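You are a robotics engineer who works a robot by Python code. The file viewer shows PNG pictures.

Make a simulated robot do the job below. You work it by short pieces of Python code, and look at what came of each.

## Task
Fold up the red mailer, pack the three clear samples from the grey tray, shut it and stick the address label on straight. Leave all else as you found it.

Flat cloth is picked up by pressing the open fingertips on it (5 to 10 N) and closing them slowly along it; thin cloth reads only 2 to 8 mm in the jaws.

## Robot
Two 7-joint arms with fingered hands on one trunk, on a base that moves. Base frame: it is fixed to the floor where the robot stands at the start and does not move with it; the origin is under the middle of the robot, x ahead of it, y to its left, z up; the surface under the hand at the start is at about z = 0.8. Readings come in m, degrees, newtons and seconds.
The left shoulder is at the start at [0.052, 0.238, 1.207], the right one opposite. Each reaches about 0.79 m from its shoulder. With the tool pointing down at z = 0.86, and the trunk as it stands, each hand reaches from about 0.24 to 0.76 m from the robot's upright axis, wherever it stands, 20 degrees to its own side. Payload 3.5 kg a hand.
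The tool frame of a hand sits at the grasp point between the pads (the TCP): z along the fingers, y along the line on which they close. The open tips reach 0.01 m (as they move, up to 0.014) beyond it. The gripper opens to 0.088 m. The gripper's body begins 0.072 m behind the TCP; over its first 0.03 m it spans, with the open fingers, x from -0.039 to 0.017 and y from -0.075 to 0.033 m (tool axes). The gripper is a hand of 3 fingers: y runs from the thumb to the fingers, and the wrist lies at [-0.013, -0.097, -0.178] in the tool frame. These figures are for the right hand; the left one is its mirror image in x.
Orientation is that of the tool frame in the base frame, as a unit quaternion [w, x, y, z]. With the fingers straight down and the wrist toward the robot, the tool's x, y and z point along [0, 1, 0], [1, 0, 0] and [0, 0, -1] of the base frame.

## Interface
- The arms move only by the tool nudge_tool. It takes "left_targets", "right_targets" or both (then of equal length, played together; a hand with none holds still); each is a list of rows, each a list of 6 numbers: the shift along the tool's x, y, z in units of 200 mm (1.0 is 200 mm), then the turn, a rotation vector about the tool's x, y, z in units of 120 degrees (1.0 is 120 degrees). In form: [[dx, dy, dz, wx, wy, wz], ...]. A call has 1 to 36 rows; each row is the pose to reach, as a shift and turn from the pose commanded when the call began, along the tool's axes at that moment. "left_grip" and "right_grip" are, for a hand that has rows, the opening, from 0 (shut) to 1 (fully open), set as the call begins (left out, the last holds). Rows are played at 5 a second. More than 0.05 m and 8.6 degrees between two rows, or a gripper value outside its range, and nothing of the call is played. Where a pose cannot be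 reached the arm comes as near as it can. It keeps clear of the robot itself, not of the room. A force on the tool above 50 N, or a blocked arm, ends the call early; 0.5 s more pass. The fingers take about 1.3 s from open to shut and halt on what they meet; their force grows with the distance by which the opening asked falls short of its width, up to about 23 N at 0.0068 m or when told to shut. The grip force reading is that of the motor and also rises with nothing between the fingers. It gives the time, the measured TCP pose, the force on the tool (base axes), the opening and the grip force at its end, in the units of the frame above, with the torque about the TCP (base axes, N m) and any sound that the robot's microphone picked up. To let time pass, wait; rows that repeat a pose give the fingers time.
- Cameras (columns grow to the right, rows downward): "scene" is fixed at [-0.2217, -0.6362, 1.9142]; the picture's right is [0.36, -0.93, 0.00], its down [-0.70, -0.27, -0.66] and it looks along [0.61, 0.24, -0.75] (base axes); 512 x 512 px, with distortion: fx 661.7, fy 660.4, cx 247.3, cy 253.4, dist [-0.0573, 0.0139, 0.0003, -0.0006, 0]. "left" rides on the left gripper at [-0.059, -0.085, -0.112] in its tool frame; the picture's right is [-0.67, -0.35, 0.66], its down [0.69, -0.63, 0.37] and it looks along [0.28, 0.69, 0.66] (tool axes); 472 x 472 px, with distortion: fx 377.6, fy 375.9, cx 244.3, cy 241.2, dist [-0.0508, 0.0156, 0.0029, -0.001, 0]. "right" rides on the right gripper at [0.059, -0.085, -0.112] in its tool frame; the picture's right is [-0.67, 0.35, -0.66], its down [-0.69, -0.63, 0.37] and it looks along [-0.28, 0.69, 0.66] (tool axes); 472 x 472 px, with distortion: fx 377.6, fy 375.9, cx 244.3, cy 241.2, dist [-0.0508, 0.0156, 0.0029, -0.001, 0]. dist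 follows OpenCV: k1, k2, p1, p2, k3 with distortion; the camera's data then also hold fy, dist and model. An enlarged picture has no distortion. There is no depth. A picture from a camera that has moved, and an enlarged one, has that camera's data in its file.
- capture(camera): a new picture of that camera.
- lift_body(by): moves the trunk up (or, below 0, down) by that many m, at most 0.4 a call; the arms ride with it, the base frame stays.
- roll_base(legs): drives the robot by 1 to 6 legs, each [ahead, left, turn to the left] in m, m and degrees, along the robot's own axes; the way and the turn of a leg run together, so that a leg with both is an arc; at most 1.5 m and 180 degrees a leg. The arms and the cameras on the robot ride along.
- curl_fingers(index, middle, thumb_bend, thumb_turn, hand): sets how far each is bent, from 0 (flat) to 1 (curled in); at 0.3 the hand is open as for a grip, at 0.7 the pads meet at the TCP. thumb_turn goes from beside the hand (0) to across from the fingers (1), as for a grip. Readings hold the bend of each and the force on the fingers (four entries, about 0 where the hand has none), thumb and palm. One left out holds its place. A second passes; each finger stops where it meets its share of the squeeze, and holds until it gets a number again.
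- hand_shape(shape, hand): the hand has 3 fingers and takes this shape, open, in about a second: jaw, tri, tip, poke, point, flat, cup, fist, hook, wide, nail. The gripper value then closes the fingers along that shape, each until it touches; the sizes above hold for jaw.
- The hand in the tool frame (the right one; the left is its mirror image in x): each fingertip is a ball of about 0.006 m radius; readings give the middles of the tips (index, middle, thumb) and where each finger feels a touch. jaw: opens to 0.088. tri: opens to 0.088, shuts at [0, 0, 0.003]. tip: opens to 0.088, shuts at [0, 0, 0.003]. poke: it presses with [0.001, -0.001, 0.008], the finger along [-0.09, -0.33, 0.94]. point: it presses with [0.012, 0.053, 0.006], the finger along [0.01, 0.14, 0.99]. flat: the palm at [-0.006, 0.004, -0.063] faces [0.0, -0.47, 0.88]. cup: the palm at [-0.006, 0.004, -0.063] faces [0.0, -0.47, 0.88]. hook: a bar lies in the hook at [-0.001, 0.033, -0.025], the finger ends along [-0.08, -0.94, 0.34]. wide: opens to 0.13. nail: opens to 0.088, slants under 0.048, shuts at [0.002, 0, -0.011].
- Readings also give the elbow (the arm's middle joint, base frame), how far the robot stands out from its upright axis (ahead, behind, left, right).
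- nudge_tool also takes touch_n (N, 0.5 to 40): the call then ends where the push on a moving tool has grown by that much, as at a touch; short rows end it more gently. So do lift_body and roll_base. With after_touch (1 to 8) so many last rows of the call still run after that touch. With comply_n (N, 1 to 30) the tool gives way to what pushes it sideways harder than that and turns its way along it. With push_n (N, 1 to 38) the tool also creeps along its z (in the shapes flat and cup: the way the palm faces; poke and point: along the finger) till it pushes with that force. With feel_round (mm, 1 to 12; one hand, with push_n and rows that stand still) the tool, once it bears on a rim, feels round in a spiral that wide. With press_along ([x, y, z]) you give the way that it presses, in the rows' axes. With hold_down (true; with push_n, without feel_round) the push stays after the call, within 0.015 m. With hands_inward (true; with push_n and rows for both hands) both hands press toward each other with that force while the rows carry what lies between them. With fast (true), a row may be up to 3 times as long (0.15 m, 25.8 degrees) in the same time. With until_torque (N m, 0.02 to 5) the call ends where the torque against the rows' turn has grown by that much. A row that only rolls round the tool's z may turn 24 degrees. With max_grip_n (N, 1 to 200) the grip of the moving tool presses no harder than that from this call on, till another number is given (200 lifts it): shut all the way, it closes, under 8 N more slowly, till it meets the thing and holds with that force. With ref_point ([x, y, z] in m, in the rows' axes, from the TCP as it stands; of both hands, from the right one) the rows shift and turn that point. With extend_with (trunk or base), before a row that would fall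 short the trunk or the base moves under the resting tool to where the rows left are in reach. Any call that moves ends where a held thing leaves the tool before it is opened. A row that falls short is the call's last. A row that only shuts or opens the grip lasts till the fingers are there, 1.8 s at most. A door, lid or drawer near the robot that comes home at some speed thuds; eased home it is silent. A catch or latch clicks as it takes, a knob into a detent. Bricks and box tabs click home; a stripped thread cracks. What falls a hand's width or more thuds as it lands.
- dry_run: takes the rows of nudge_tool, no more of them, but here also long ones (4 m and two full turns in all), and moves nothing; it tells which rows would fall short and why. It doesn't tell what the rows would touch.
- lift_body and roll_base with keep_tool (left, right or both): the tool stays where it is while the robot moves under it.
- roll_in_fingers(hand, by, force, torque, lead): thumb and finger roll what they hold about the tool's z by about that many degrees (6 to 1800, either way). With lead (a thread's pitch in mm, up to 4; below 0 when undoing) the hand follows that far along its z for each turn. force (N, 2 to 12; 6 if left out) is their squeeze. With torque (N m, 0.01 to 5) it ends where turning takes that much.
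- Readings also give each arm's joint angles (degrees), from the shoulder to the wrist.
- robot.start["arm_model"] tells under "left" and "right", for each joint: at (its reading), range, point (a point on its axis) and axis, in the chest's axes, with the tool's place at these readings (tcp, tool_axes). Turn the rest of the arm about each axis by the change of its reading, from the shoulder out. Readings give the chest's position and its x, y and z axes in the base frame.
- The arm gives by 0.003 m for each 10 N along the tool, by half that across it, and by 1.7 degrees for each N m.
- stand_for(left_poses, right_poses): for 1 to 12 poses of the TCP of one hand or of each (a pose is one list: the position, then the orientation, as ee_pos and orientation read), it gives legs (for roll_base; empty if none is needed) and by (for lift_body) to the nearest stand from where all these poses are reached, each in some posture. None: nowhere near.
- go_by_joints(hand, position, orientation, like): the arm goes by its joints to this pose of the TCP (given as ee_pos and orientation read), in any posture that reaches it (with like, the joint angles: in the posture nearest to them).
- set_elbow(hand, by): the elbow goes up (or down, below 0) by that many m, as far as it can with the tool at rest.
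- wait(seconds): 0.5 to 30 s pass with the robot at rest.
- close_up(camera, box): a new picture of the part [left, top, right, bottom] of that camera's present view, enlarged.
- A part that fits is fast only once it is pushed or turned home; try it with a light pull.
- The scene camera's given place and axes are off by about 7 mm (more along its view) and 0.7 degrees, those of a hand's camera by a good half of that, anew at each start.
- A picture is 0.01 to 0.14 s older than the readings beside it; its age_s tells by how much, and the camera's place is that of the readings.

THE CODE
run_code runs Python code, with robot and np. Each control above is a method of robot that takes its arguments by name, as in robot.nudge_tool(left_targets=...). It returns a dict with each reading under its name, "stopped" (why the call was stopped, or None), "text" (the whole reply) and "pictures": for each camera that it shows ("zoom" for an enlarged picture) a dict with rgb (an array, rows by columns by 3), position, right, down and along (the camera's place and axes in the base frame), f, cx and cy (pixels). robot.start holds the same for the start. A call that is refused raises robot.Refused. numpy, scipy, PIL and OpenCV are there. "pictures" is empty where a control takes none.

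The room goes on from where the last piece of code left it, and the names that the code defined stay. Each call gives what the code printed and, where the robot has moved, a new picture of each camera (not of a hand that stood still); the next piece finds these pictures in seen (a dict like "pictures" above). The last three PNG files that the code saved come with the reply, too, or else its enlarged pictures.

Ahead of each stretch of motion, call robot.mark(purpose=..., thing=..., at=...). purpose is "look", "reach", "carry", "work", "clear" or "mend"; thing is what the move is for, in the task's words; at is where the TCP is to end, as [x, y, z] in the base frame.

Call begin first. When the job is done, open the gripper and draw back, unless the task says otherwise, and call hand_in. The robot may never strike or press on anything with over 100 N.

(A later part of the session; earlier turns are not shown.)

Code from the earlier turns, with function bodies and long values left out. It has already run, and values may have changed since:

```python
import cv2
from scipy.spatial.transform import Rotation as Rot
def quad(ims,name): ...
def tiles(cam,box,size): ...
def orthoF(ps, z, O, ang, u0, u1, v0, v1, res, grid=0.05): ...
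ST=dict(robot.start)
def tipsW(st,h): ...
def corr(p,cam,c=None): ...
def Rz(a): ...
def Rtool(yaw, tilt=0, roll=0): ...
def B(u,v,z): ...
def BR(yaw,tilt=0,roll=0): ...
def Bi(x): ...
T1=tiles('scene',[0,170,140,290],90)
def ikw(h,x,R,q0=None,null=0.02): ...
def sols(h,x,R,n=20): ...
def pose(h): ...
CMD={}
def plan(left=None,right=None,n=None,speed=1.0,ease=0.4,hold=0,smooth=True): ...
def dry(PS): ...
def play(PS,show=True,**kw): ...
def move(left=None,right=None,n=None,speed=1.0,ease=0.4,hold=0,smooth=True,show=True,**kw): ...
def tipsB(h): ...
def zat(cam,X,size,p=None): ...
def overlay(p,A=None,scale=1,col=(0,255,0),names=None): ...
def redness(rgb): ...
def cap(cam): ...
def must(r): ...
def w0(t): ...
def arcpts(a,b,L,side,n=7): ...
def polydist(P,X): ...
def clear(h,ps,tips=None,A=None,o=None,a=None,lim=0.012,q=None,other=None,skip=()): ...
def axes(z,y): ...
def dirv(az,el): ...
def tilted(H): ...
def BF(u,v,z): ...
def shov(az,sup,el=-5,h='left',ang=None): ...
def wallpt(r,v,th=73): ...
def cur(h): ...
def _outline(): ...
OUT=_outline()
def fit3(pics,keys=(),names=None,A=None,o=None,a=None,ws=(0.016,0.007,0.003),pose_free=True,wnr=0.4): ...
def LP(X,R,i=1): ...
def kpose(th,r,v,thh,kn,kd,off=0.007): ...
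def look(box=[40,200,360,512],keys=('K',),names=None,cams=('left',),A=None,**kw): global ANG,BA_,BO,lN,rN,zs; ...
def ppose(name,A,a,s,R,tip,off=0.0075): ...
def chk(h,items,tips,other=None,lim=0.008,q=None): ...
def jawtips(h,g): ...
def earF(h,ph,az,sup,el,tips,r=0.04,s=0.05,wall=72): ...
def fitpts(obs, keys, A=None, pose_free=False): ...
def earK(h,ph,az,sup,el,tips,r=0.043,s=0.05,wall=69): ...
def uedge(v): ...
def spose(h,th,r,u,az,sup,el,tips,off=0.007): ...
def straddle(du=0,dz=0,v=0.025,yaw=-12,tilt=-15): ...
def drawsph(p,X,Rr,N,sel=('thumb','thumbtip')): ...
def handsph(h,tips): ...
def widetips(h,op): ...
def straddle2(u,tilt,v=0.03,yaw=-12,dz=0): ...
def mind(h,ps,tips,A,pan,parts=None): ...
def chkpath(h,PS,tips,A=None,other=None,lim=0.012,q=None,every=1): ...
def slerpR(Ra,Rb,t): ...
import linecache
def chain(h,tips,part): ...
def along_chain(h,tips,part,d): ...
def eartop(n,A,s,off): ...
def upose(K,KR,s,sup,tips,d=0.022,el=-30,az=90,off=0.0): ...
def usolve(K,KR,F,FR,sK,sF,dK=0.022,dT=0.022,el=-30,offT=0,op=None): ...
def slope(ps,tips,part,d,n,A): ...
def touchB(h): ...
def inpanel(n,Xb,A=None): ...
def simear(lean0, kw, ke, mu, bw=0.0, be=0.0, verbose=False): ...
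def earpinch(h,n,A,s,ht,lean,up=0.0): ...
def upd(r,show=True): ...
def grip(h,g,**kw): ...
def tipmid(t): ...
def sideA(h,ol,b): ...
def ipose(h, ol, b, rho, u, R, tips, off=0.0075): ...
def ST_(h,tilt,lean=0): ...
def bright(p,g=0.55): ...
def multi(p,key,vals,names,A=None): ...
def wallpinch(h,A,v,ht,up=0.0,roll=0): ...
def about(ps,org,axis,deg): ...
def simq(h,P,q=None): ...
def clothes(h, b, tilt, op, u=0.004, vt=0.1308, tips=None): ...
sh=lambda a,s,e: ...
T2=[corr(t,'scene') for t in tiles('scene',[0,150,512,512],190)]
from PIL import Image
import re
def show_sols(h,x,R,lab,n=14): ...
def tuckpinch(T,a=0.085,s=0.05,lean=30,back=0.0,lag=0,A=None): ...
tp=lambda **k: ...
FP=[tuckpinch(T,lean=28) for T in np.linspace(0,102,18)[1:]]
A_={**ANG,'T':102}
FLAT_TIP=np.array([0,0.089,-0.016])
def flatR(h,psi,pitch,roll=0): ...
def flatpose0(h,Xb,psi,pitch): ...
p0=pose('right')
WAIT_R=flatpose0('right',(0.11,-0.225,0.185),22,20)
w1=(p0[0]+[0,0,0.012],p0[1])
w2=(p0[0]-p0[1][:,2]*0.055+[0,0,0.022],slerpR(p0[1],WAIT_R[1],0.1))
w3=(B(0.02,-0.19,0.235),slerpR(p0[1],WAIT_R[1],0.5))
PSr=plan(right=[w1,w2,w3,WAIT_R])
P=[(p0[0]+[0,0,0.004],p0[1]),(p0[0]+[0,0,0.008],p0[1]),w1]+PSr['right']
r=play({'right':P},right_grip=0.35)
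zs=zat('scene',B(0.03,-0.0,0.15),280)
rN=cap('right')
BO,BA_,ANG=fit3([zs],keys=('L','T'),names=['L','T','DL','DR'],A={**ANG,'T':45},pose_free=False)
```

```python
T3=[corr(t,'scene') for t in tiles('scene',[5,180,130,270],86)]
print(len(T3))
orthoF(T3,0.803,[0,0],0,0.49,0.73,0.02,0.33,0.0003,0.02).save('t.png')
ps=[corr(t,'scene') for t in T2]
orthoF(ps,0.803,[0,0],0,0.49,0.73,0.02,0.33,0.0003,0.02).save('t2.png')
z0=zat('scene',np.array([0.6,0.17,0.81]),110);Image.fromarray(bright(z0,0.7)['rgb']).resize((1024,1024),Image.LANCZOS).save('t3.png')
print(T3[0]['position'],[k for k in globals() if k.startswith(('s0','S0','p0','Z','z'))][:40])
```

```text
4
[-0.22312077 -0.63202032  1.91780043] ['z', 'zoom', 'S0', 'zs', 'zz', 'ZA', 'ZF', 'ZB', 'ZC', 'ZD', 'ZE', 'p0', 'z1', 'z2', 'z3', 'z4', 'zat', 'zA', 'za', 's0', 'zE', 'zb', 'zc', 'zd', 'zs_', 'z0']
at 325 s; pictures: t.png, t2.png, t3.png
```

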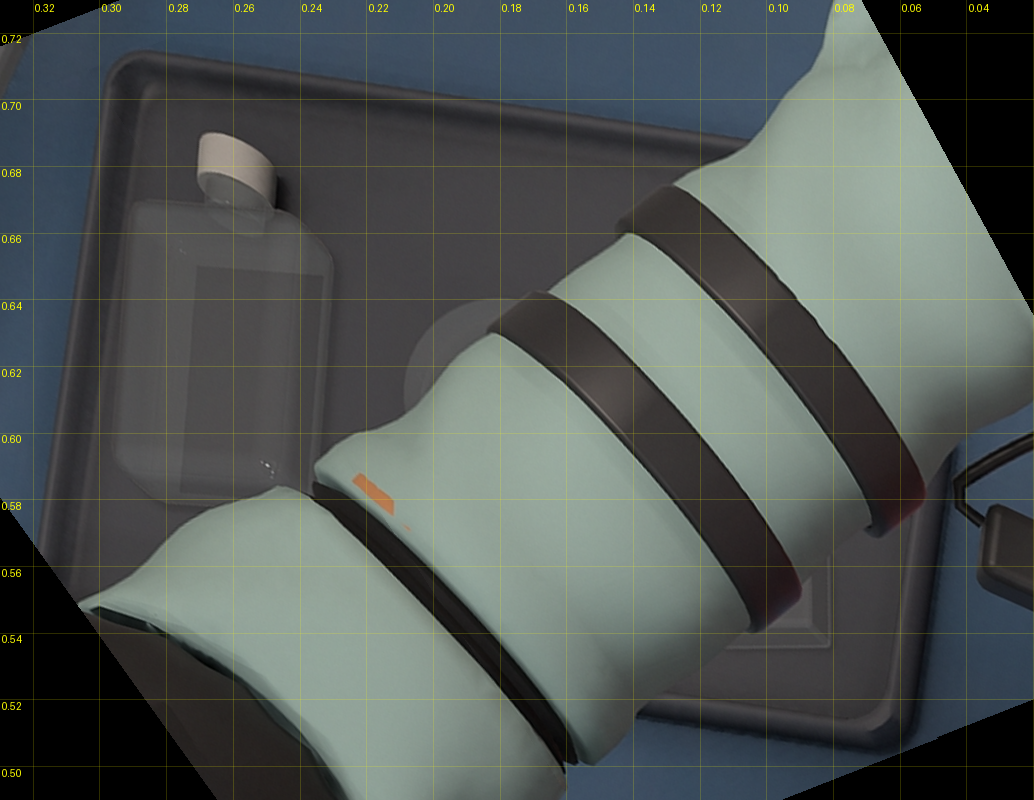

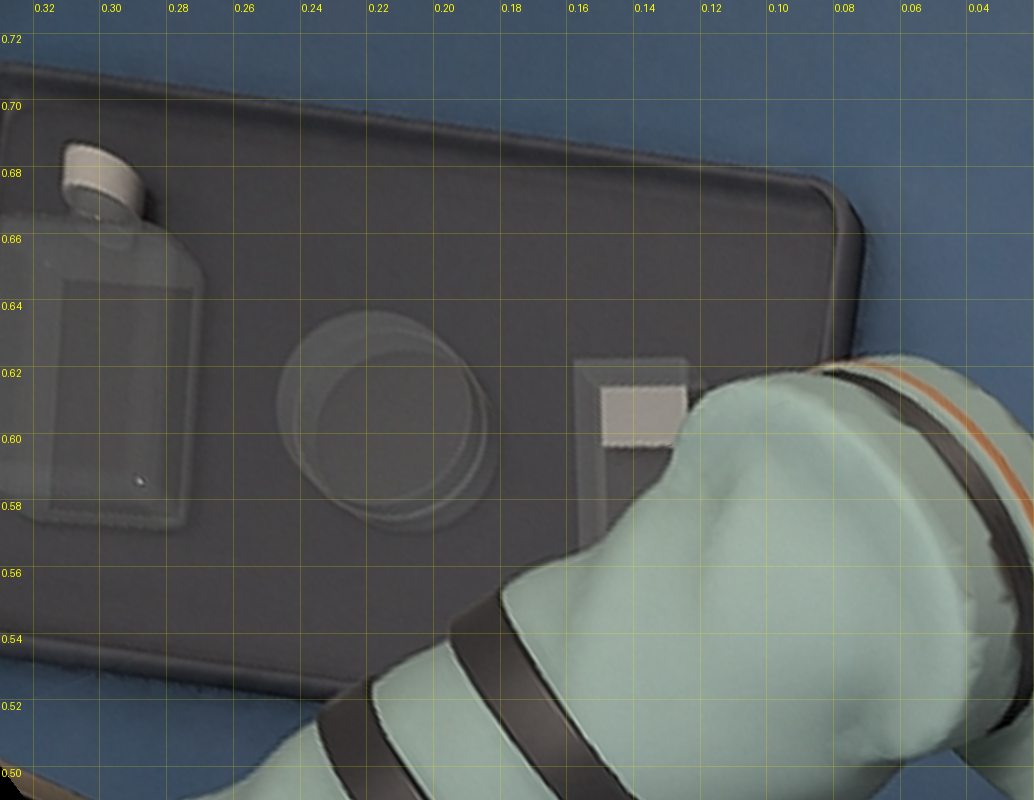

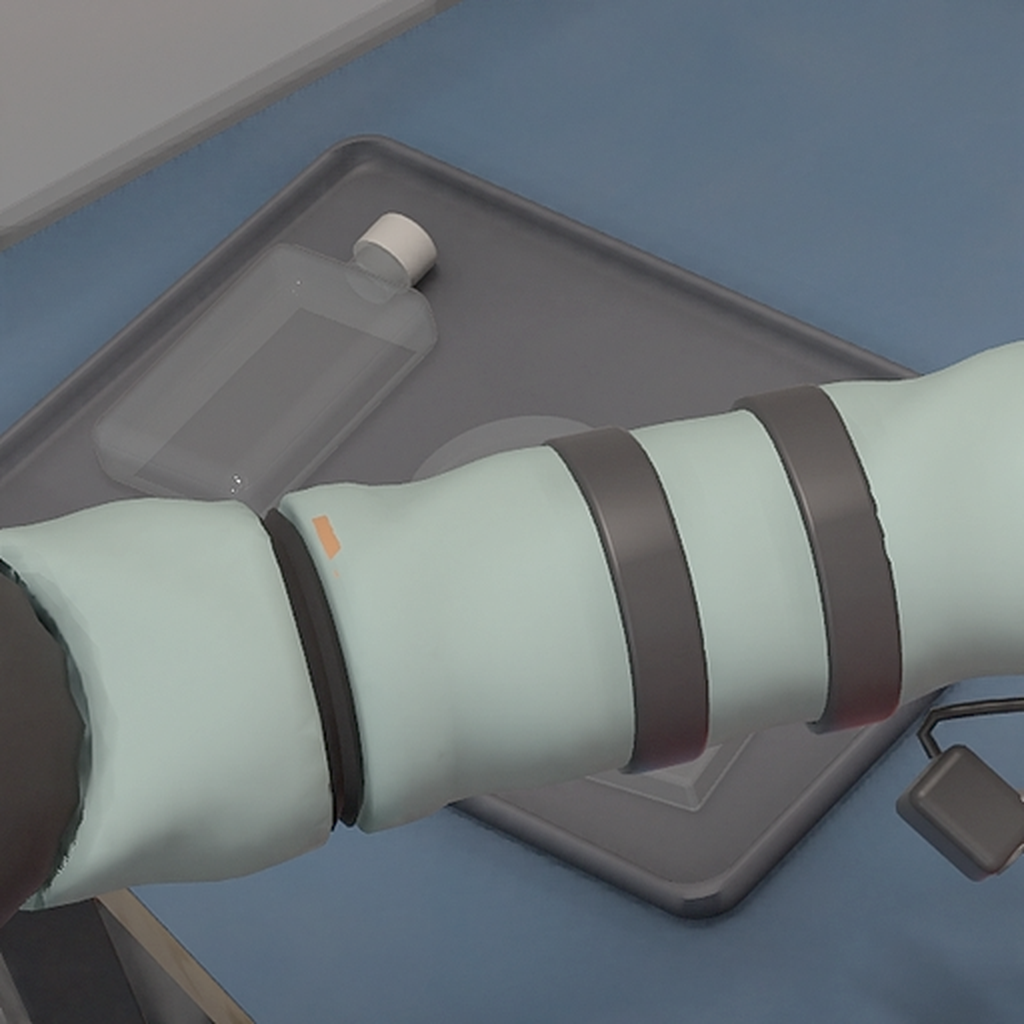

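```python
for nm,T in(('T1',T1),('T2',T2),('T3',T3)):
    print(nm,len(T),[(np.round(t['position'],3).tolist(),np.round(t['along'],3).tolist(),round(t['f']),round(t['cx']),round(t['cy'])) for t in T[:2]])
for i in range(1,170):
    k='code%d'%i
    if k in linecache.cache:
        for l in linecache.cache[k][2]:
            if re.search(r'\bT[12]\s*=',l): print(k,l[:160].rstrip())
a=robot.start['pictures']['scene']['rgb'];b=cap('scene')['rgb']
cr=lambda im:cv2.resize(np.asarray(im)[160:290,0:150],None,fx=4,fy=4,interpolation=cv2.INTER_CUBIC)
Image.fromarray(np.hstack([cr(a),cr(b)])).save('t.png')
```

```text
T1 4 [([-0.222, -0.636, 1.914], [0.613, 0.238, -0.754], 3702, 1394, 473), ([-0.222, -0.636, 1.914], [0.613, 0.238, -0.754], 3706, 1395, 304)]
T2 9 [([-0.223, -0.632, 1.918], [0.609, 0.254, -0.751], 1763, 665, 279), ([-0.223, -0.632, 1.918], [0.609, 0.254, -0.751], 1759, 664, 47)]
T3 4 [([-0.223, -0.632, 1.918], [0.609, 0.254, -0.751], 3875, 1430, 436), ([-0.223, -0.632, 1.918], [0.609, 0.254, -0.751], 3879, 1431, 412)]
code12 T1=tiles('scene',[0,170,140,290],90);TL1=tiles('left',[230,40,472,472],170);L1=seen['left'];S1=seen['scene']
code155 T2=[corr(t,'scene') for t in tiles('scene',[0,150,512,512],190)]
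at 325 s; pictures: t.png
```

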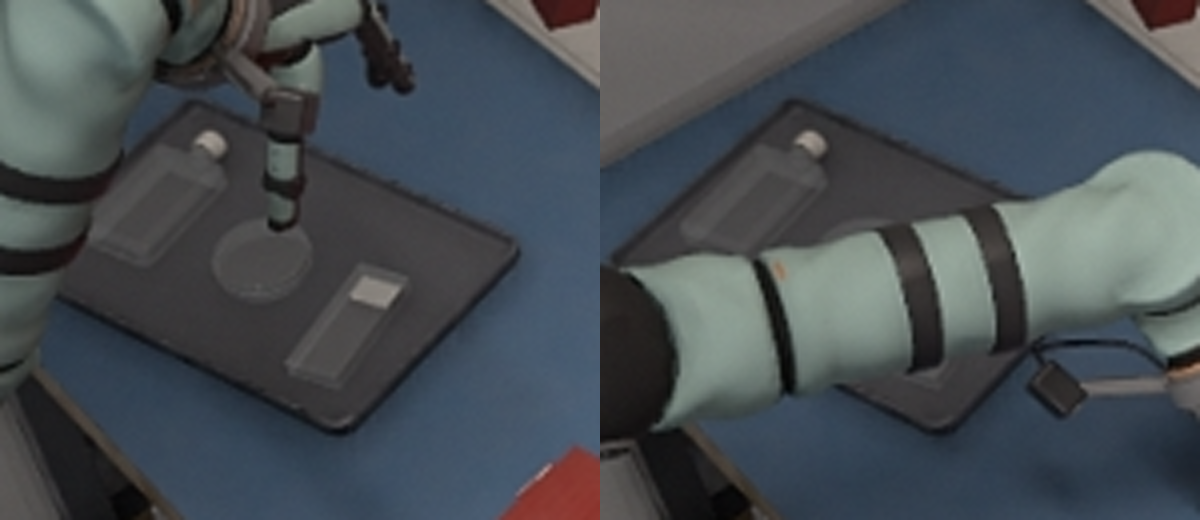

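```python
SL_=np.array([0.577,0.097,0.803]);Rs=Rtool(-90,0,0)
p0=pose('left');pre=(SL_+[0,0,0.06],Rs)
w1=(p0[0]+[0,0,0.088],p0[1]);w2=(B(-0.005,0.2,0.125),slerpR(p0[1],Rs,0.3));w3=(pre[0]+[-0.015,-0.05,0.025],slerpR(p0[1],Rs,0.9))
CMD.pop('left',None)
PSl=plan(left=[w1,w2,w3,pre]);P=[(p0[0]+[0,0,0.002],p0[1]),(p0[0]+[0,0,0.003],p0[1]),(p0[0]+[0,0,0.003],p0[1])]+[(a+[0,0,0.003],b) for a,b in PSl['left']]
chkpath('left',P,jawtips('left',0.6),lim=0.012);dry({'left':P})
```

```text
0 [0.006 0.12  0.012] [ 63  12 -26  26 102 -87 -63] 0.0 {'indextip-base': 3, 'middletip-base': 3, 'palm-KL': 6, 'thumb-OL': 4, 'palm-OL': -1, 'index-SL': 10, 'middle-SL': 10, 'thumb-SL': 4, 'palm-SL': -3, 'index-IL': 10, 'middle-IL': 10, 'thumb-IL': 10, 'palm-IL': -3, 'indextip-table': 5, 'middletip-table': 5, 'thumbtip-table': 2}
1 [0.006 0.12  0.013] [ 63  12 -26  27 102 -87 -63] 0.0 {'indextip-base': 4, 'middletip-base': 4, 'palm-KL': 7, 'thumb-OL': 4, 'palm-OL': 0, 'index-SL': 10, 'middle-SL': 10, 'thumb-SL': 4, 'palm-SL': -2, 'index-IL': 10, 'middle-IL': 10, 'thumb-IL': 10, 'palm-IL': -2, 'indextip-table': 6, 'middletip-table': 6, 'thumbtip-table': 3}
2 [0.006 0.12  0.013] [ 63  12 -26  27 102 -87 -63] 0.0 {'indextip-base': 4, 'middletip-base': 4, 'palm-KL': 7, 'thumb-OL': 4, 'palm-OL': 0, 'index-SL': 10, 'middle-SL': 10, 'thumb-SL': 4, 'palm-SL': -2, 'index-IL': 10, 'middle-IL': 10, 'thumb-IL': 10, 'palm-IL': -2, 'indextip-table': 6, 'middletip-table': 6, 'thumbtip-table': 3}
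3 [0.006 0.12  0.043] [ 61  15 -26  38 103 -91 -54] 0.0 {}
4 [0.006 0.12  0.074] [ 61  17 -26  45 105 -95 -47] 0.0 {}
5 [0.006 0.12  0.099] [ 62  19 -26  49 106 -98 -42] 0.0 {}
6 [0.003 0.138 0.116] [ 60  22 -26  56 107 -99 -36] 0.0 {}
7 [-0.003  0.184  0.127] [  57   28  -24   62  110 -101  -31] 0.0 {}
8 [-0.008  0.223  0.127] [  53   33  -22   66  111 -101  -30] 0.0 {}
9 [-0.012  0.262  0.12 ] [  50   36  -20   67  111 -100  -30] 0.0 {}
10 [-0.016  0.299  0.11 ] [ 48  39 -18  66 110 -99 -31] 0.0 {}
11 [-0.02   0.334  0.098] [ 45  41 -16  65 110 -98 -33] 0.0 {}
12 [-0.025  0.364  0.088] [ 43  43 -15  63 109 -96 -35] 0.0 {}
13 [-0.029  0.39   0.076] [ 42  44 -13  60 109 -96 -38] 0.0 {}
14 [-0.034  0.41   0.065] [ 41  44 -12  57 109 -96 -41] 0.0 {}
dry: every row is in reach
left fingertips at the last pose, as now bent (base frame): [[0.571, 0.091, 0.861], [0.585, 0.091, 0.861], [0.575, 0.109, 0.861]]
at 325 s; pictures: scene
```

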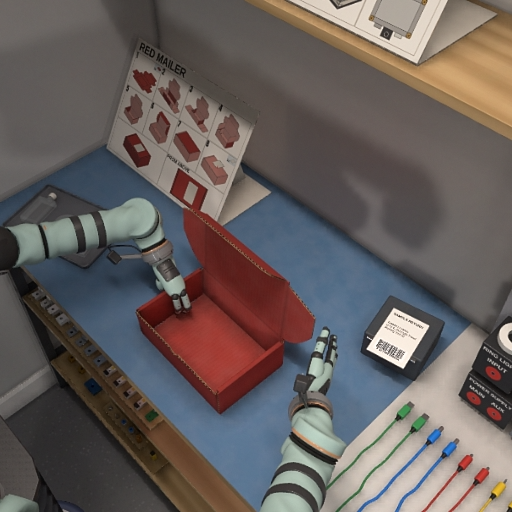

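```python
P[0]=(p0[0]+[0,0,0.003],p0[1]);P[1]=(p0[0]+[0,0,0.004],p0[1]);P[2]=(p0[0]+[0,0,0.007],p0[1])
robot.mark(purpose='reach',thing='clear slide box in the grey tray',at=(SL_+[0,0,0.011]).tolist())
r=play({'left':P},left_grip=0.62)
lN=cap('left');zl=zat('left',SL_,230)
orthoF(zl,0.803,[0,0],0,0.51,0.65,0.04,0.16,0.00015,0.01).save('t.png')
Image.fromarray(bright(zl,0.7)['rgb']).resize((944,944),Image.LANCZOS).save('t2.png')
```

```text
t 329.1 stopped: None
  left box [-0.0359  0.4104  0.0607] F [-0.3  0.3  0. ] op 0.0557 ff [0.0, 0.0, 0.0, 0.1, 0.1, 0.0] q [40, 45, -13, 58, 111, -94, -42]
  right box [ 0.0272 -0.193   0.2075] F [0.2 0.2 0.7] op 0.0 ff [0.0, 0.0, 0.0, 0.0, 0.0, 0.0] q [63, 76, -81, 89, 16, 21, 154]
  | left joints allow a turn about the tool's z of: [30.0, -200.0]
  err left 0.0049 0.6 rows 15
at 329 s; pictures: scene, right, left, t.png, t2.png
```

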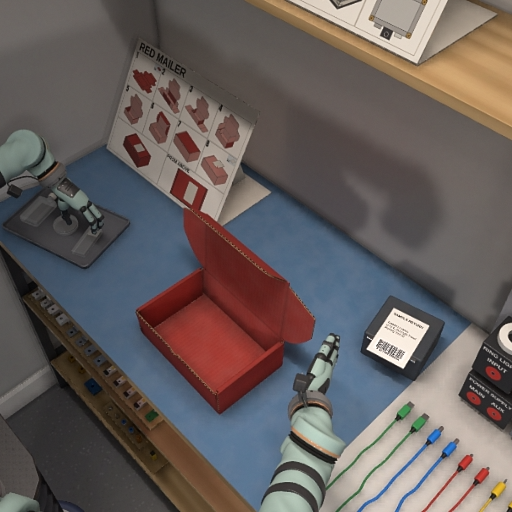

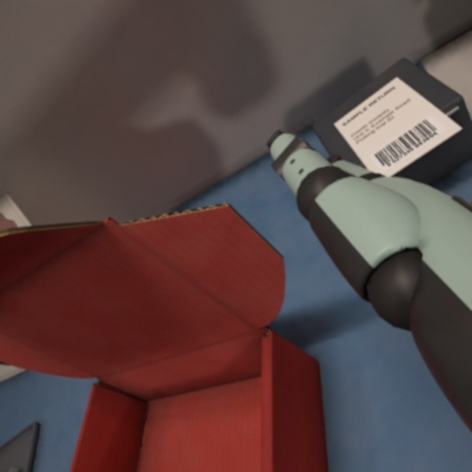

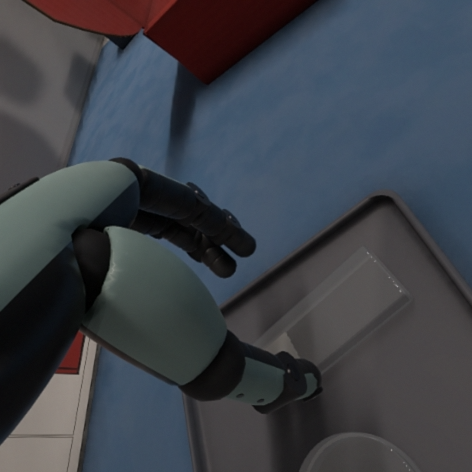

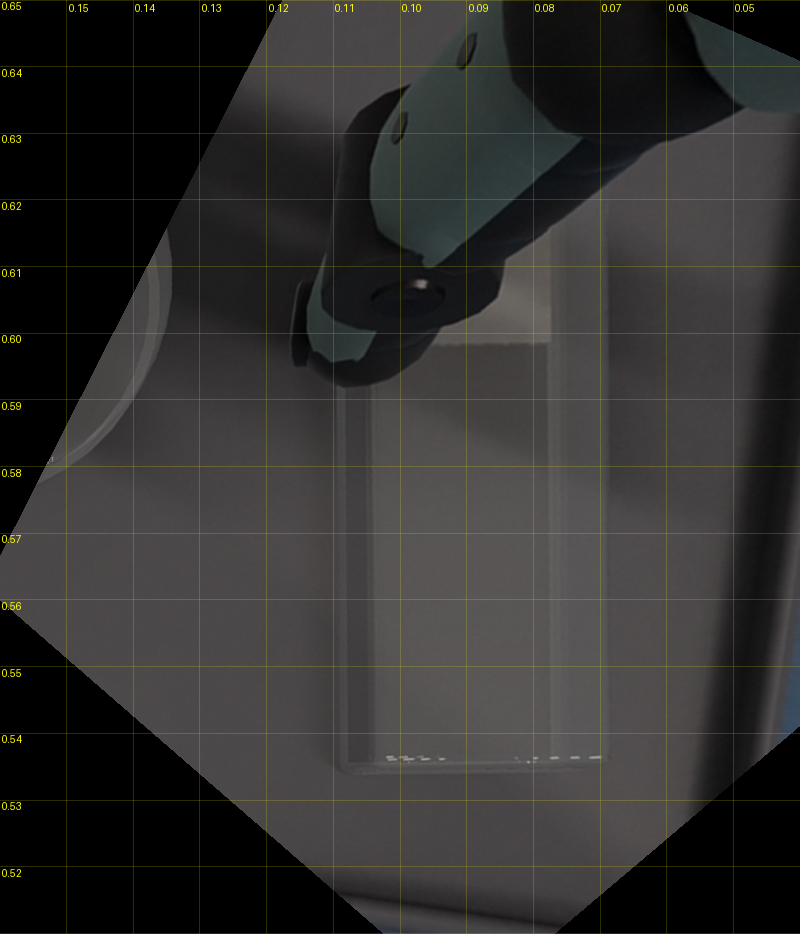

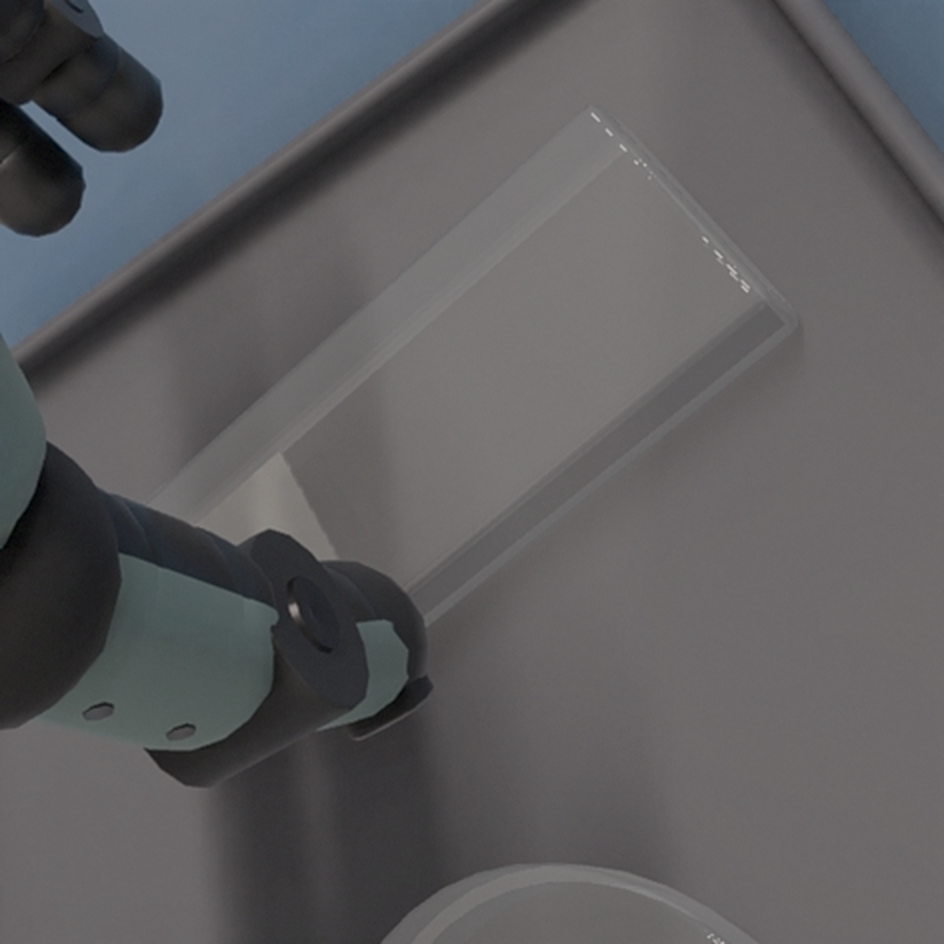

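```python
print(ST['right_fingertips'],ST['right_bend'],ST['right_shape'])
zs=zat('scene',B(0.03,-0.0,0.13),270);rN=cap('right')
BO,BA_,ANG=fit3([zs,rN],keys=('K','L','F','DR','DL'),names=['L','DL','DR','F','OL','OR'],ws=(0.007,0.003))
BO,BA_,ANG=fit3([zs,rN],keys=('T',),names=['T'],pose_free=False)
Image.fromarray(overlay(zs,ANG,2)).save('o1.png');Image.fromarray(overlay(rN,ANG,2)).save('o2.png');print(OUT.keys())
G=(np.array([0.575,0.095,0.8163]),Rtool(-89.7,0,0))
must(move(left=[G],n=4));must(grip('left',0,max_grip_n=8));print(tipsW(pose('left'),'left') if 0 else '',ST['left_fingertips'])
```

```text
[[0.0096, 0.0804, -0.0213], [-0.0099, 0.0894, -0.0162], [0.0335, 0.0475, -0.0393]] [0.0, 0.0, 0.7, 0.0] flat
fit d [ 0.0004 -0.0014  0.    ] ang -26.6 {'K': np.float64(84.0), 'L': np.float64(1.3), 'F': np.float64(87.2), 'DR': np.float64(-0.4), 'DL': np.float64(3.4)} -82.2
fit d [0. 0. 0.] ang -26.6 {'T': np.float64(43.3)} -8.8
dict_keys(['F', 'K', 'FL', 'FR', 'KL', 'KR', 'L', 'DL', 'DR', 'T', 'OL', 'IL', 'OR', 'IR'])
t 330.2 stopped: None
  left box [-0.0258  0.4081  0.0163] F [ 0.5 -0.6 -0.6] op 0.0557 ff [0.0, 0.0, 0.0, 0.0, 0.0, 0.0] q [41, 41, -14, 51, 106, -90, -49]
  right box [ 0.0229 -0.1923  0.2074] F [-0.1  0.7  0.1] op 0.0 ff [0.0, 0.0, 0.1, 0.1, 0.1, 0.0] q [63, 76, -81, 89, 16, 21, 154]
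  | left joints allow a turn about the tool's z of: [20.0, -190.0]
  err left 0.0014 0.5 rows 4
t 331.7 stopped: None
  left box [-0.0259  0.4079  0.0165] F [ 0.  -0.4  0.7] op 0.0284 ff [1.9, 1.5, 0.1, 0.0, 3.7, 0.1] q [41, 41, -14, 51, 106, -90, -49]
  right box [ 0.0228 -0.1923  0.2074] F [-0.6 -0.3 -0.3] op 0.0 ff [0.0, 0.1, 0.0, 0.1, 0.1, 0.1] q [63, 76, -81, 89, 16, 21, 154]
  | left_mean force: [0.07, 0.01, 0.22]
  | left_touch: [[-0.0046, 0.0131, 0.0038], [0.0094, 0.0124, 0.004], [-0.0002, -0.021, 0.0027]]
  | right_mean force: [-0.08, -0.08, 0.06]
  | left joints allow a turn about the tool's z of: [20.0, -190.0]
 [[-0.0047, 0.0178, 0.0036], [0.0085, 0.0178, 0.0039], [0.0005, -0.0255, 0.0029]]
at 332 s; pictures: scene, left, o1.png, o2.png
```

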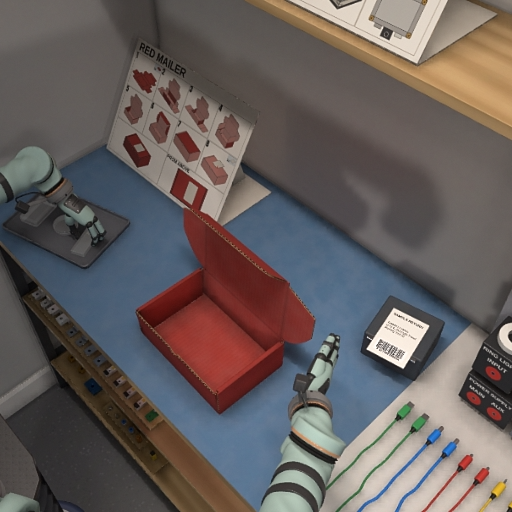

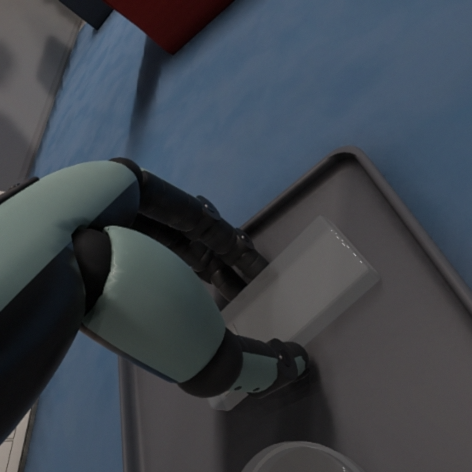

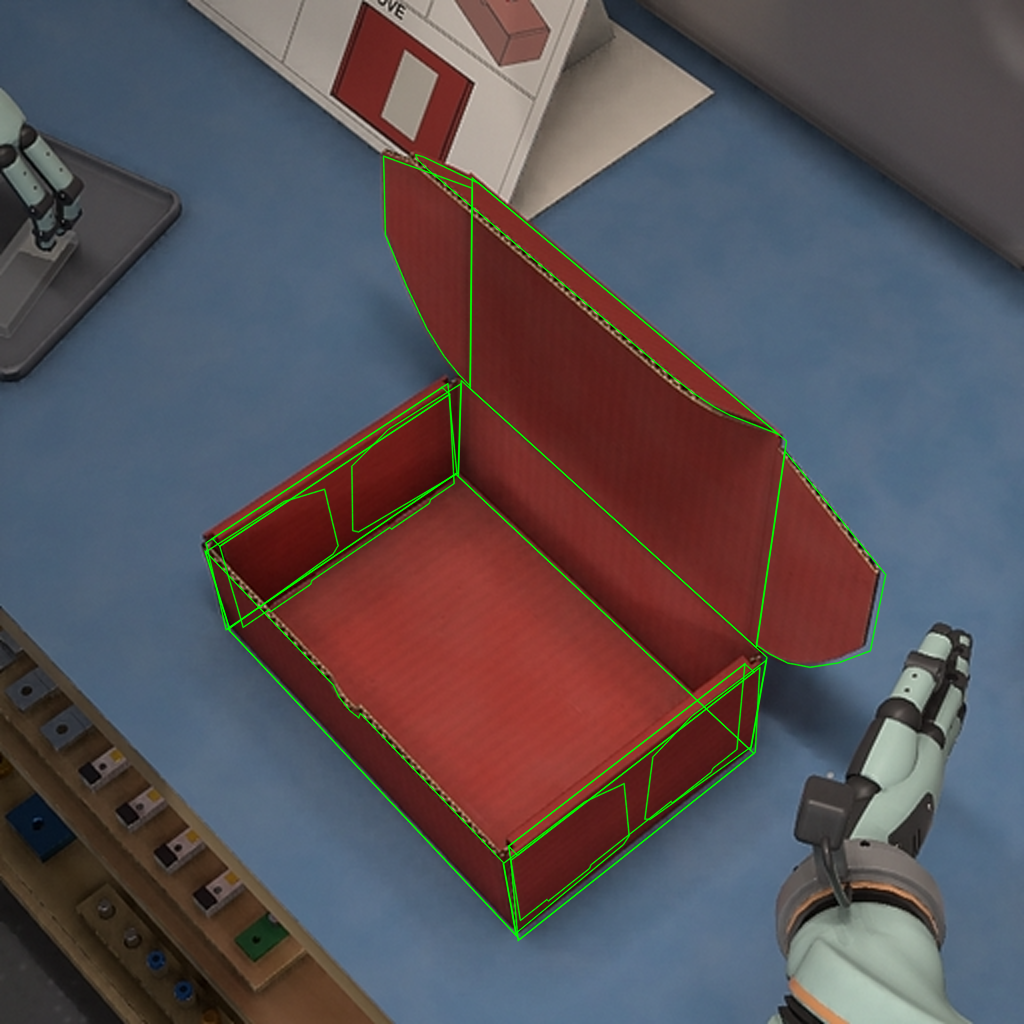

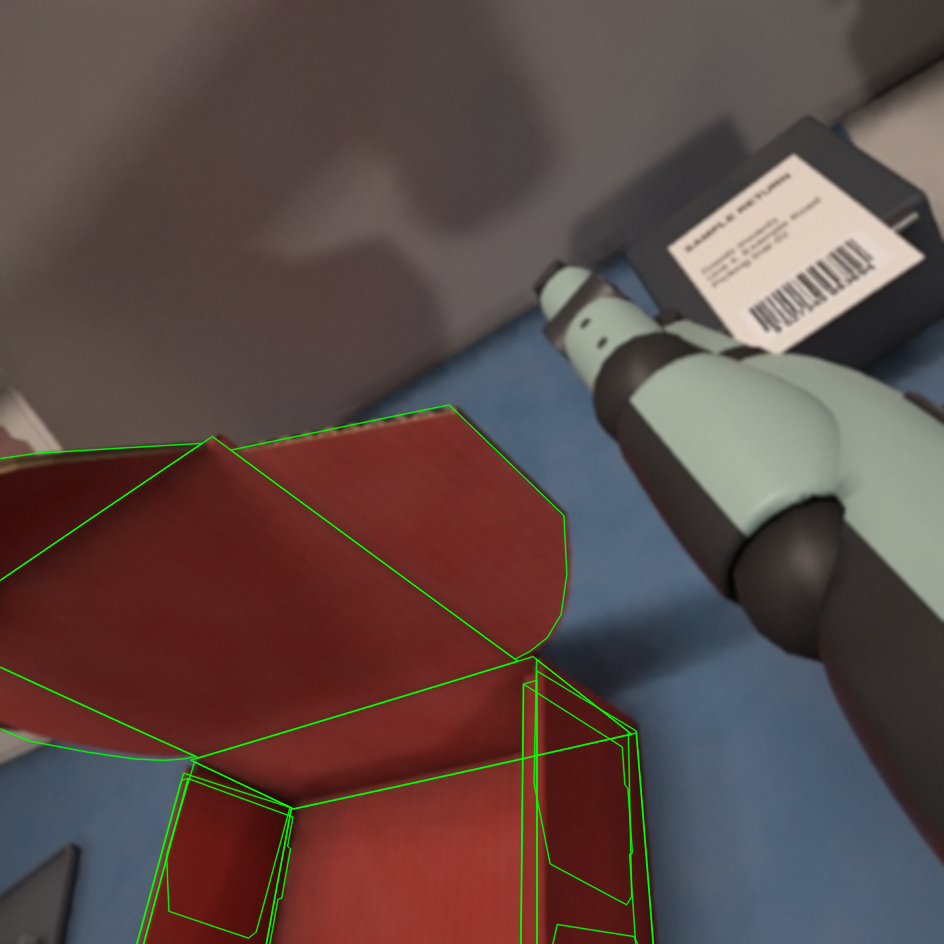

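```python
p0=pose('left');Rp=BR(-90);Xp=B(-0.003,-0.062,0.0145)
W=[(p0[0]+[0,0,0.03],p0[1]),(B(-0.03,0.33,0.10),slerpR(p0[1],Rp,0.2)),(B(-0.03,0.14,0.115),slerpR(p0[1],Rp,0.7)),(B(-0.015,0.02,0.10),Rp),(B(-0.005,-0.055,0.055),Rp),(Xp,Rp)]
PSl=plan(left=W)
chkpath('left',PSl['left'],jawtips('left',0.5),lim=0.025,other=('right',pose('right'),None));dry(PSl)
```

```text
0 [-0.026  0.408  0.043] [ 41  43 -14  56 108 -92 -44] 0.0 {}
1 [-0.027  0.398  0.066] [ 41  44 -14  61 110 -95 -39] 0.0 {}
2 [-0.028  0.364  0.089] [ 42  45 -16  68 110 -96 -33] 0.0 {}
3 [-0.03   0.325  0.101] [ 43  43 -18  73 110 -97 -28] 0.0 {}
4 [-0.031  0.286  0.106] [ 44  41 -21  76 109 -97 -25] 0.0 {}
5 [-0.032  0.242  0.111] [ 46  38 -24  78 107 -97 -22] 0.0 {}
6 [-0.032  0.195  0.114] [ 49  33 -26  78 105 -97 -20] 0.0 {}
7 [-0.031  0.149  0.115] [ 53  29 -29  75 104 -96 -20] 0.0 {'middletip-OL': 25, 'indextip-SL': 25, 'middletip-SL': 25}
8 [-0.026  0.105  0.113] [ 56  23 -31  70 102 -95 -21] 0.0 {}
9 [-0.021  0.061  0.108] [ 60  17 -33  62 100 -93 -25] 0.0 {}
10 [-0.015  0.021  0.1  ] [ 65  10 -33  52  98 -91 -31] 0.0 {'wrist-T': 16}
11 [-0.01  -0.018  0.086] [ 69   3 -33  39  95 -85 -37] 0.0 {'wrist-T': 10}
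12 [-0.006 -0.048  0.065] [ 80  -7 -31  11  96 -76 -54] 0.002 {'wrist-T': 18, 'index-OR': 24, 'index-SR': 18, 'middle-SR': 20, 'index-IR': 18, 'middle-IR': 20}
13 [-0.004 -0.059  0.042] [ 73  -6 -31  21  90 -74 -49] 0.016 {'index-FR': 10, 'indextip-FR': 19, 'middle-FR': 16, 'middletip-FR': 22, 'index-KR': 16, 'indextip-KR': 24, 'middle-KR': 10, 'middletip-KR': 20, 'index-OR': 10, 'indextip-OR': 22, 'middle-OR': 11, 'middletip-OR': 22, 'index-SR': 5, 'middle-SR': 6, 'index-IR': 3, 'indextip-IR': 15, 'middle-IR': 5, 'middletip-IR': 16}
14 [-0.003 -0.062  0.014] [ 70  -7 -31  21  87 -71 -51] 0.026 {'index-base': 19, 'indextip-base': 4, 'middle-base': 20, 'middletip-base': 3, 'thumb-base': 18, 'thumbtip-base': 4, 'index-FR': 4, 'indextip-FR': 16, 'middle-FR': 12, 'middletip-FR': 19, 'index-KR': 11, 'indextip-KR': 20, 'middle-KR': 6, 'middletip-KR': 17, 'index-OR': 7, 'indextip-OR': 19, 'middle-OR': 8, 'middletip-OR': 19, 'index-SR': 11, 'middle-SR': 11, 'index-IR': 0, 'indextip-IR': 12, 'middle-IR': 2, 'middletip-IR': 13, 'index-table': 21, 'indextip-table': 6, 'middle-table': 22, 'middletip-table': 5, 'thumb-table': 20, 'thumbtip-table': 6}
dry: left hand would fall short: row 14, 15 (row 14: the arm is stretched; short by 0.023 m and 0.0 degrees; the last pose is in reach with the trunk moved by -0.15 m; with extend_with the robot looks for a place from which the rows are in reach)
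left fingertips at the last pose, as now bent (base frame): [[0.373, -0.349, 0.812], [0.386, -0.356, 0.812], [0.398, -0.312, 0.813]]
at 332 s; pictures: scene
```

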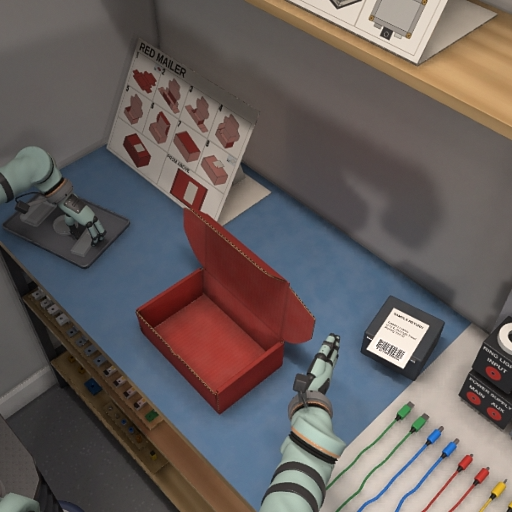

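```python
Xp=B(-0.01,-0.016,0.0145)
W=[(p0[0]+[0,0,0.03],p0[1]),(B(-0.03,0.33,0.10),slerpR(p0[1],Rp,0.2)),(B(-0.03,0.15,0.115),slerpR(p0[1],Rp,0.7)),(B(-0.022,0.04,0.105),Rp),(B(-0.013,-0.01,0.06),Rp),(Xp,Rp)]
PSl=plan(left=W)
chkpath('left',PSl['left'][6:],jawtips('left',0.5),lim=0.02,other=('right',pose('right'),None));rr=dry(PSl)
for lab,ps,g in(('petri',(B(-0.003,-0.066,0.016),BR(-10)),0.75),('flask70',(B(-0.008,0.052,0.018),BR(70)),0.66),('flask80',(B(-0.012,0.052,0.018),BR(80)),0.66)):
    print(lab,sols('left',*ps,n=10)[:2],clear('left',ps,jawtips('left',g),lim=0.012))
if 'every row' in rr['text']:
    robot.mark(purpose='carry',thing='clear slide box',at=Xp.tolist())
    r=play(PSl)
```

```text
0 [-0.031  0.191  0.114] [ 50  33 -27  77 106 -97 -21] 0.0 {}
1 [-0.03   0.145  0.115] [ 53  28 -29  74 104 -96 -21] 0.0 {}
2 [-0.027  0.099  0.113] [ 57  22 -32  70 102 -95 -22] 0.0 {}
3 [-0.024  0.057  0.108] [ 60  16 -33  62 100 -94 -25] 0.0 {}
4 [-0.019  0.021  0.097] [ 64  10 -34  54  98 -91 -30] 0.0 {'wrist-T': 20}
5 [-0.014 -0.006  0.069] [ 66   4 -34  41  95 -84 -38] 0.0 {}
6 [-0.011 -0.014  0.042] [ 69   0 -33  29  94 -79 -47] 0.0 {}
7 [-0.01  -0.016  0.014] [ 74  -5 -32  11  96 -72 -61] 0.003 {'index-base': 19, 'indextip-base': 4, 'middle-base': 20, 'middletip-base': 3, 'thumb-base': 18, 'thumbtip-base': 4, 'indextip-table': 6, 'middletip-table': 5, 'thumb-table': 20, 'thumbtip-table': 6}
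dry: every row is in reach
left fingertips at the last pose, as now bent (base frame): [[0.388, -0.305, 0.812], [0.4, -0.311, 0.812], [0.412, -0.268, 0.813]]
petri [(21, [88, -2, -107, 45, 74, -50, 92], [-0.24, 0.17, 0.33]), (19, [68, -4, -64, 45, 43, -67, 77], [-0.27, 0.18, 0.26])] {'indextip-base': 5, 'middletip-base': 5, 'thumbtip-base': 6, 'indextip-table': 7, 'middletip-table': 7, 'thumbtip-table': 8}
flask70 [] {'indextip-base': 7, 'middletip-base': 7, 'thumbtip-base': 8, 'index-IL': 11, 'middle-IL': 8, 'indextip-table': 9, 'middletip-table': 9, 'thumbtip-table': 10}
flask80 [] {'indextip-base': 7, 'middletip-base': 7, 'thumbtip-base': 8, 'middle-FL': 12, 'index-IL': 9, 'middle-IL': 8, 'indextip-table': 9, 'middletip-table': 9, 'thumbtip-table': 10}
t 336.0 stopped: None
  left box [-0.0082 -0.0134  0.0169] F [ 0.6 -0.6  0.4] op 0.0272 ff [4.6, 3.6, 0.0, 0.0, 8.0, 0.0] q [74, -4, -36, 13, 101, -73, -60]
  right box [ 0.023  -0.1944  0.2057] F [-0.5 -0.3 -0.3] op 0.0 ff [0.0, 0.1, 0.1, 0.0, 0.1, 0.0] q [63, 76, -81, 89, 16, 21, 154]
  | left_touch: [[-0.0054, 0.0142, 0.0029], [0.0088, 0.0132, 0.004], [0.0002, -0.0199, 0.0039]]
  | left joints allow a turn about the tool's z of: [0.0, 0.0]
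  err left 0.004 0.2 rows 14
at 336 s; pictures: scene, left
```

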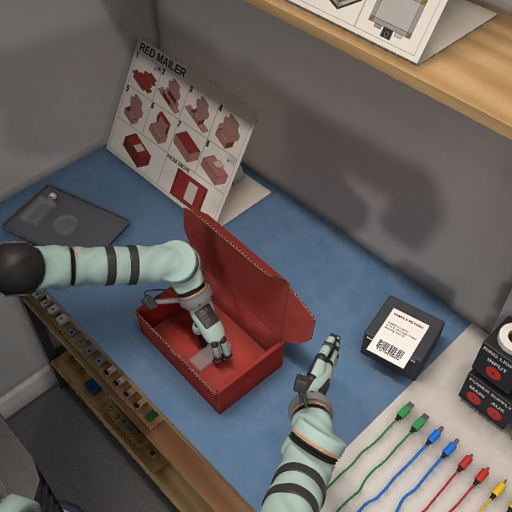

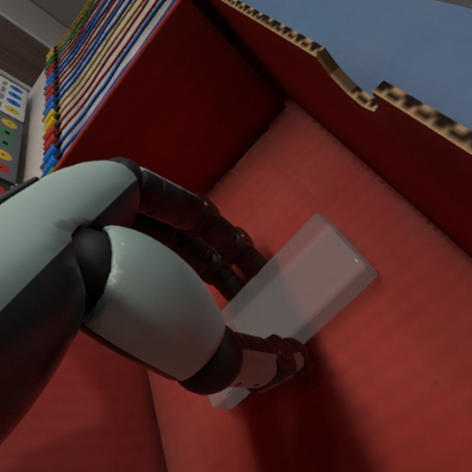

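```python
for yaw in(30,40,50,60):
    for u in(-0.015,0.0):
        ps=(B(u,0.055,0.018),BR(yaw));print(yaw,u,sols('left',*ps,n=8)[:2],{k:v for k,v in clear('left',ps,jawtips('left',0.66),lim=0.01).items() if 'base' not in k and 'table' not in k})
T4=[corr(t,'scene') for t in tiles('scene',[5,180,130,270],86)]
orthoF(T4,0.805,[0,0],0,0.53,0.72,0.11,0.32,0.0002,0.01).save('t.png')
```

```text
30 -0.015 [(35, [69, 12, -76, 65, 60, -99, 132], [-0.25, 0.26, 0.27]), (16, [45, -7, -29, 64, 13, -103, 102], [-0.33, 0.2, 0.18])] {}
30 0.0 [(15, [49, -8, -28, 58, 13, -100, 101], [-0.32, 0.19, 0.19]), (14, [48, -9, -26, 58, 11, -99, 99], [-0.32, 0.19, 0.19])] {}
40 -0.015 [(26, [82, 9, -97, 58, 80, -93, 146], [-0.23, 0.22, 0.33])] {}
40 0.0 [(11, [51, -12, -23, 51, 124, 103, -135], [-0.31, 0.17, 0.2]), (9, [50, -14, -18, 51, 119, 102, -136], [-0.32, 0.16, 0.2])] {}
50 -0.015 [(9, [52, -14, -21, 50, 8, -111, 122], [-0.32, 0.16, 0.21]), (7, [64, 0, -58, 50, 157, 115, -112], [-0.27, 0.21, 0.25])] {'middle-IL': 10}
50 0.0 [(16, [84, 2, -99, 43, -148, 93, -89], [-0.24, 0.19, 0.32]), (15, [83, 2, -98, 43, -149, 94, -89], [-0.24, 0.19, 0.32])] {'middle-IL': 10}
60 -0.015 [(15, [82, -1, -94, 40, 90, -103, 157], [-0.24, 0.18, 0.31]), (9, [59, -14, -26, 40, 20, -116, 138], [-0.3, 0.15, 0.23])] {'middle-IL': 7}
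60 0.0 [(17, [87, -6, -112, 30, -128, 91, -86], [-0.25, 0.15, 0.32]), (10, [81, -5, -92, 30, -154, 99, -92], [-0.25, 0.16, 0.31])] {'middle-IL': 7}
at 336 s; pictures: t.png
```

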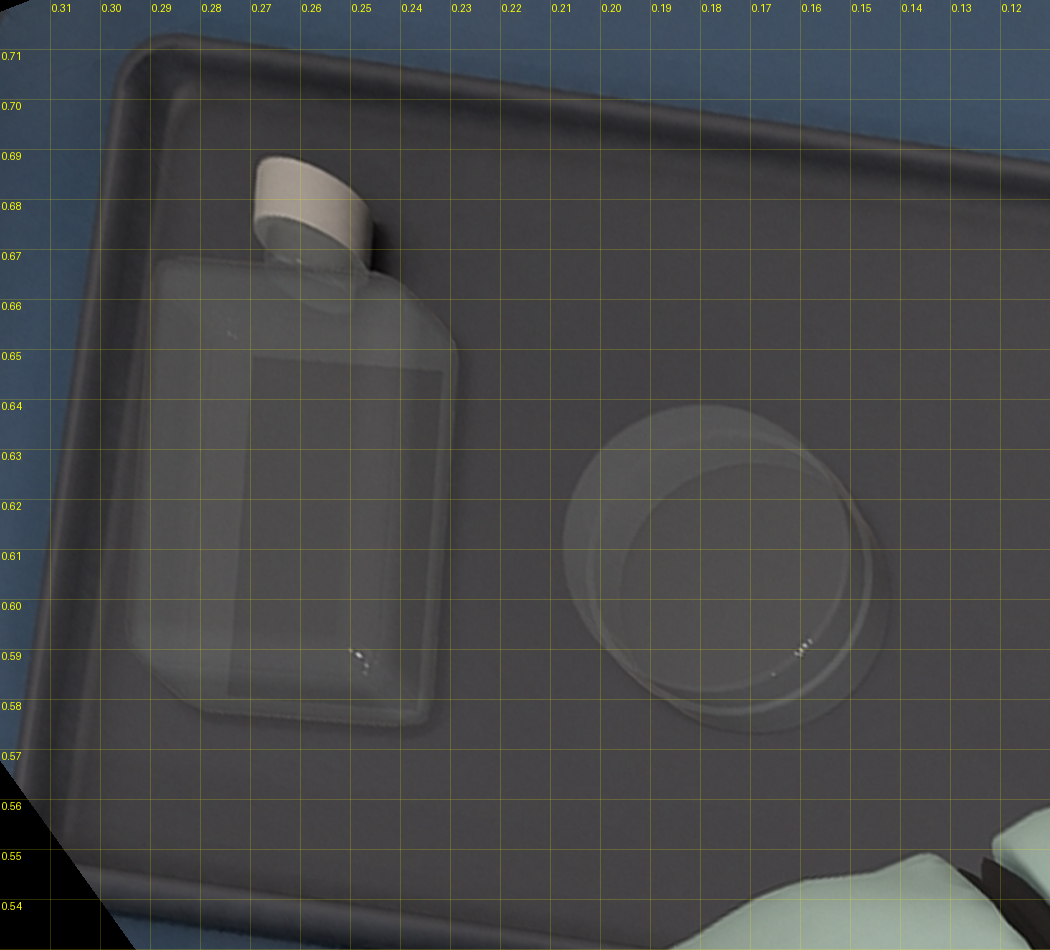

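```python
p0=pose('left');CMD.pop('left',None)
PD=np.array([0.600,0.1695,0.805]);Rd=Rtool(-40,0,0);pre=(PD+[0,0,0.055],Rd)
lo=(p0[0]+Rz(BA_)@np.array([-0.003,0.001,-0.001]),p0[1])
W=[(B(-0.014,-0.008,0.06),p0[1]),(B(-0.025,0.04,0.11),slerpR(p0[1],Rd,0.08)),(B(-0.04,0.2,0.125),slerpR(p0[1],Rd,0.45)),(B(-0.04,0.40,0.095),slerpR(p0[1],Rd,0.9)),pre]
P=[lo]*3+plan(left=W)['left']
chkpath('left',P[3:],jawtips('left',0.82),lim=0.02);rr=dry({'left':P})
if 'every row' in rr['text']:
    robot.mark(purpose='reach',thing='clear petri dish in the grey tray',at=(PD+[0,0,0.011]).tolist())
    r=play({'left':P},left_grip=0.82)
    zl=zat('left',PD,230)
    orthoF(zl,0.805,[0,0],0,0.54,0.67,0.11,0.25,0.00015,0.01).save('t.png')
    Image.fromarray(zat('scene',B(0,0,0.04),150)['rgb']).save('t2.png');print(zl['position'])
```

```text
0 [-0.012 -0.012  0.044] [ 68   2 -38  33  98 -78 -46] 0.0 {}
1 [-0.016 -0.003  0.071] [ 66   8 -39  46  98 -82 -35] 0.0 {}
2 [-0.021  0.022  0.101] [ 63  15 -40  59  99 -85 -24] 0.0 {}
3 [-0.028  0.055  0.113] [ 60  21 -39  70  98 -86 -16] 0.0 {}
4 [-0.032  0.094  0.119] [ 56  28 -38  79  96 -85  -8] 0.0 {}
5 [-0.036  0.14   0.123] [ 52  35 -36  86  94 -83  -1] 0.0 {}
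6 [-0.039  0.187  0.125] [ 47  41 -34  92  93 -82   4] 0.0 {}
7 [-0.041  0.233  0.124] [ 43  46 -31  95  91 -80   8] 0.0 {}
8 [-0.042  0.278  0.119] [ 39  50 -28  96  89 -77  11] 0.0 {}
9 [-0.041  0.322  0.112] [ 35  53 -25  95  86 -74  13] 0.0 {}
10 [-0.041  0.364  0.103] [ 32  56 -22  93  84 -72  15] 0.0 {}
11 [-0.04   0.401  0.095] [ 29  57 -20  91  82 -69  16] 0.0 {}
12 [-0.039  0.435  0.084] [ 28  58 -19  86  83 -67  12] 0.0 {}
13 [-0.038  0.463  0.071] [ 27  58 -17  82  83 -64   8] 0.0 {}
14 [-0.037  0.487  0.059] [ 27  57 -17  77  84 -62   5] 0.0 {}
dry: every row is in reach
left fingertips at the last pose, as now bent (base frame): [[0.608, 0.154, 0.854], [0.617, 0.165, 0.853], [0.579, 0.185, 0.854]]
t 340.1 stopped: None
  left box [-0.0399  0.487   0.0551] F [-0.   0.5  0.3] op 0.0727 ff [0.0, 0.0, 0.0, 0.0, 0.0, 0.0] q [26, 59, -19, 78, 84, -60, 5]
  right box [ 0.023  -0.1924  0.2071] F [0.7 0.  0.3] op 0.0 ff [0.0, 0.1, 0.0, 0.1, 0.1, 0.0] q [63, 76, -81, 89, 16, 21, 154]
  | left joints allow a turn about the tool's z of: [60.0, -150.0]
  err left 0.0047 0.1 rows 18
[0.49628173 0.18298512 0.96917098]
at 340 s; pictures: scene, left, t.png, t2.png
```

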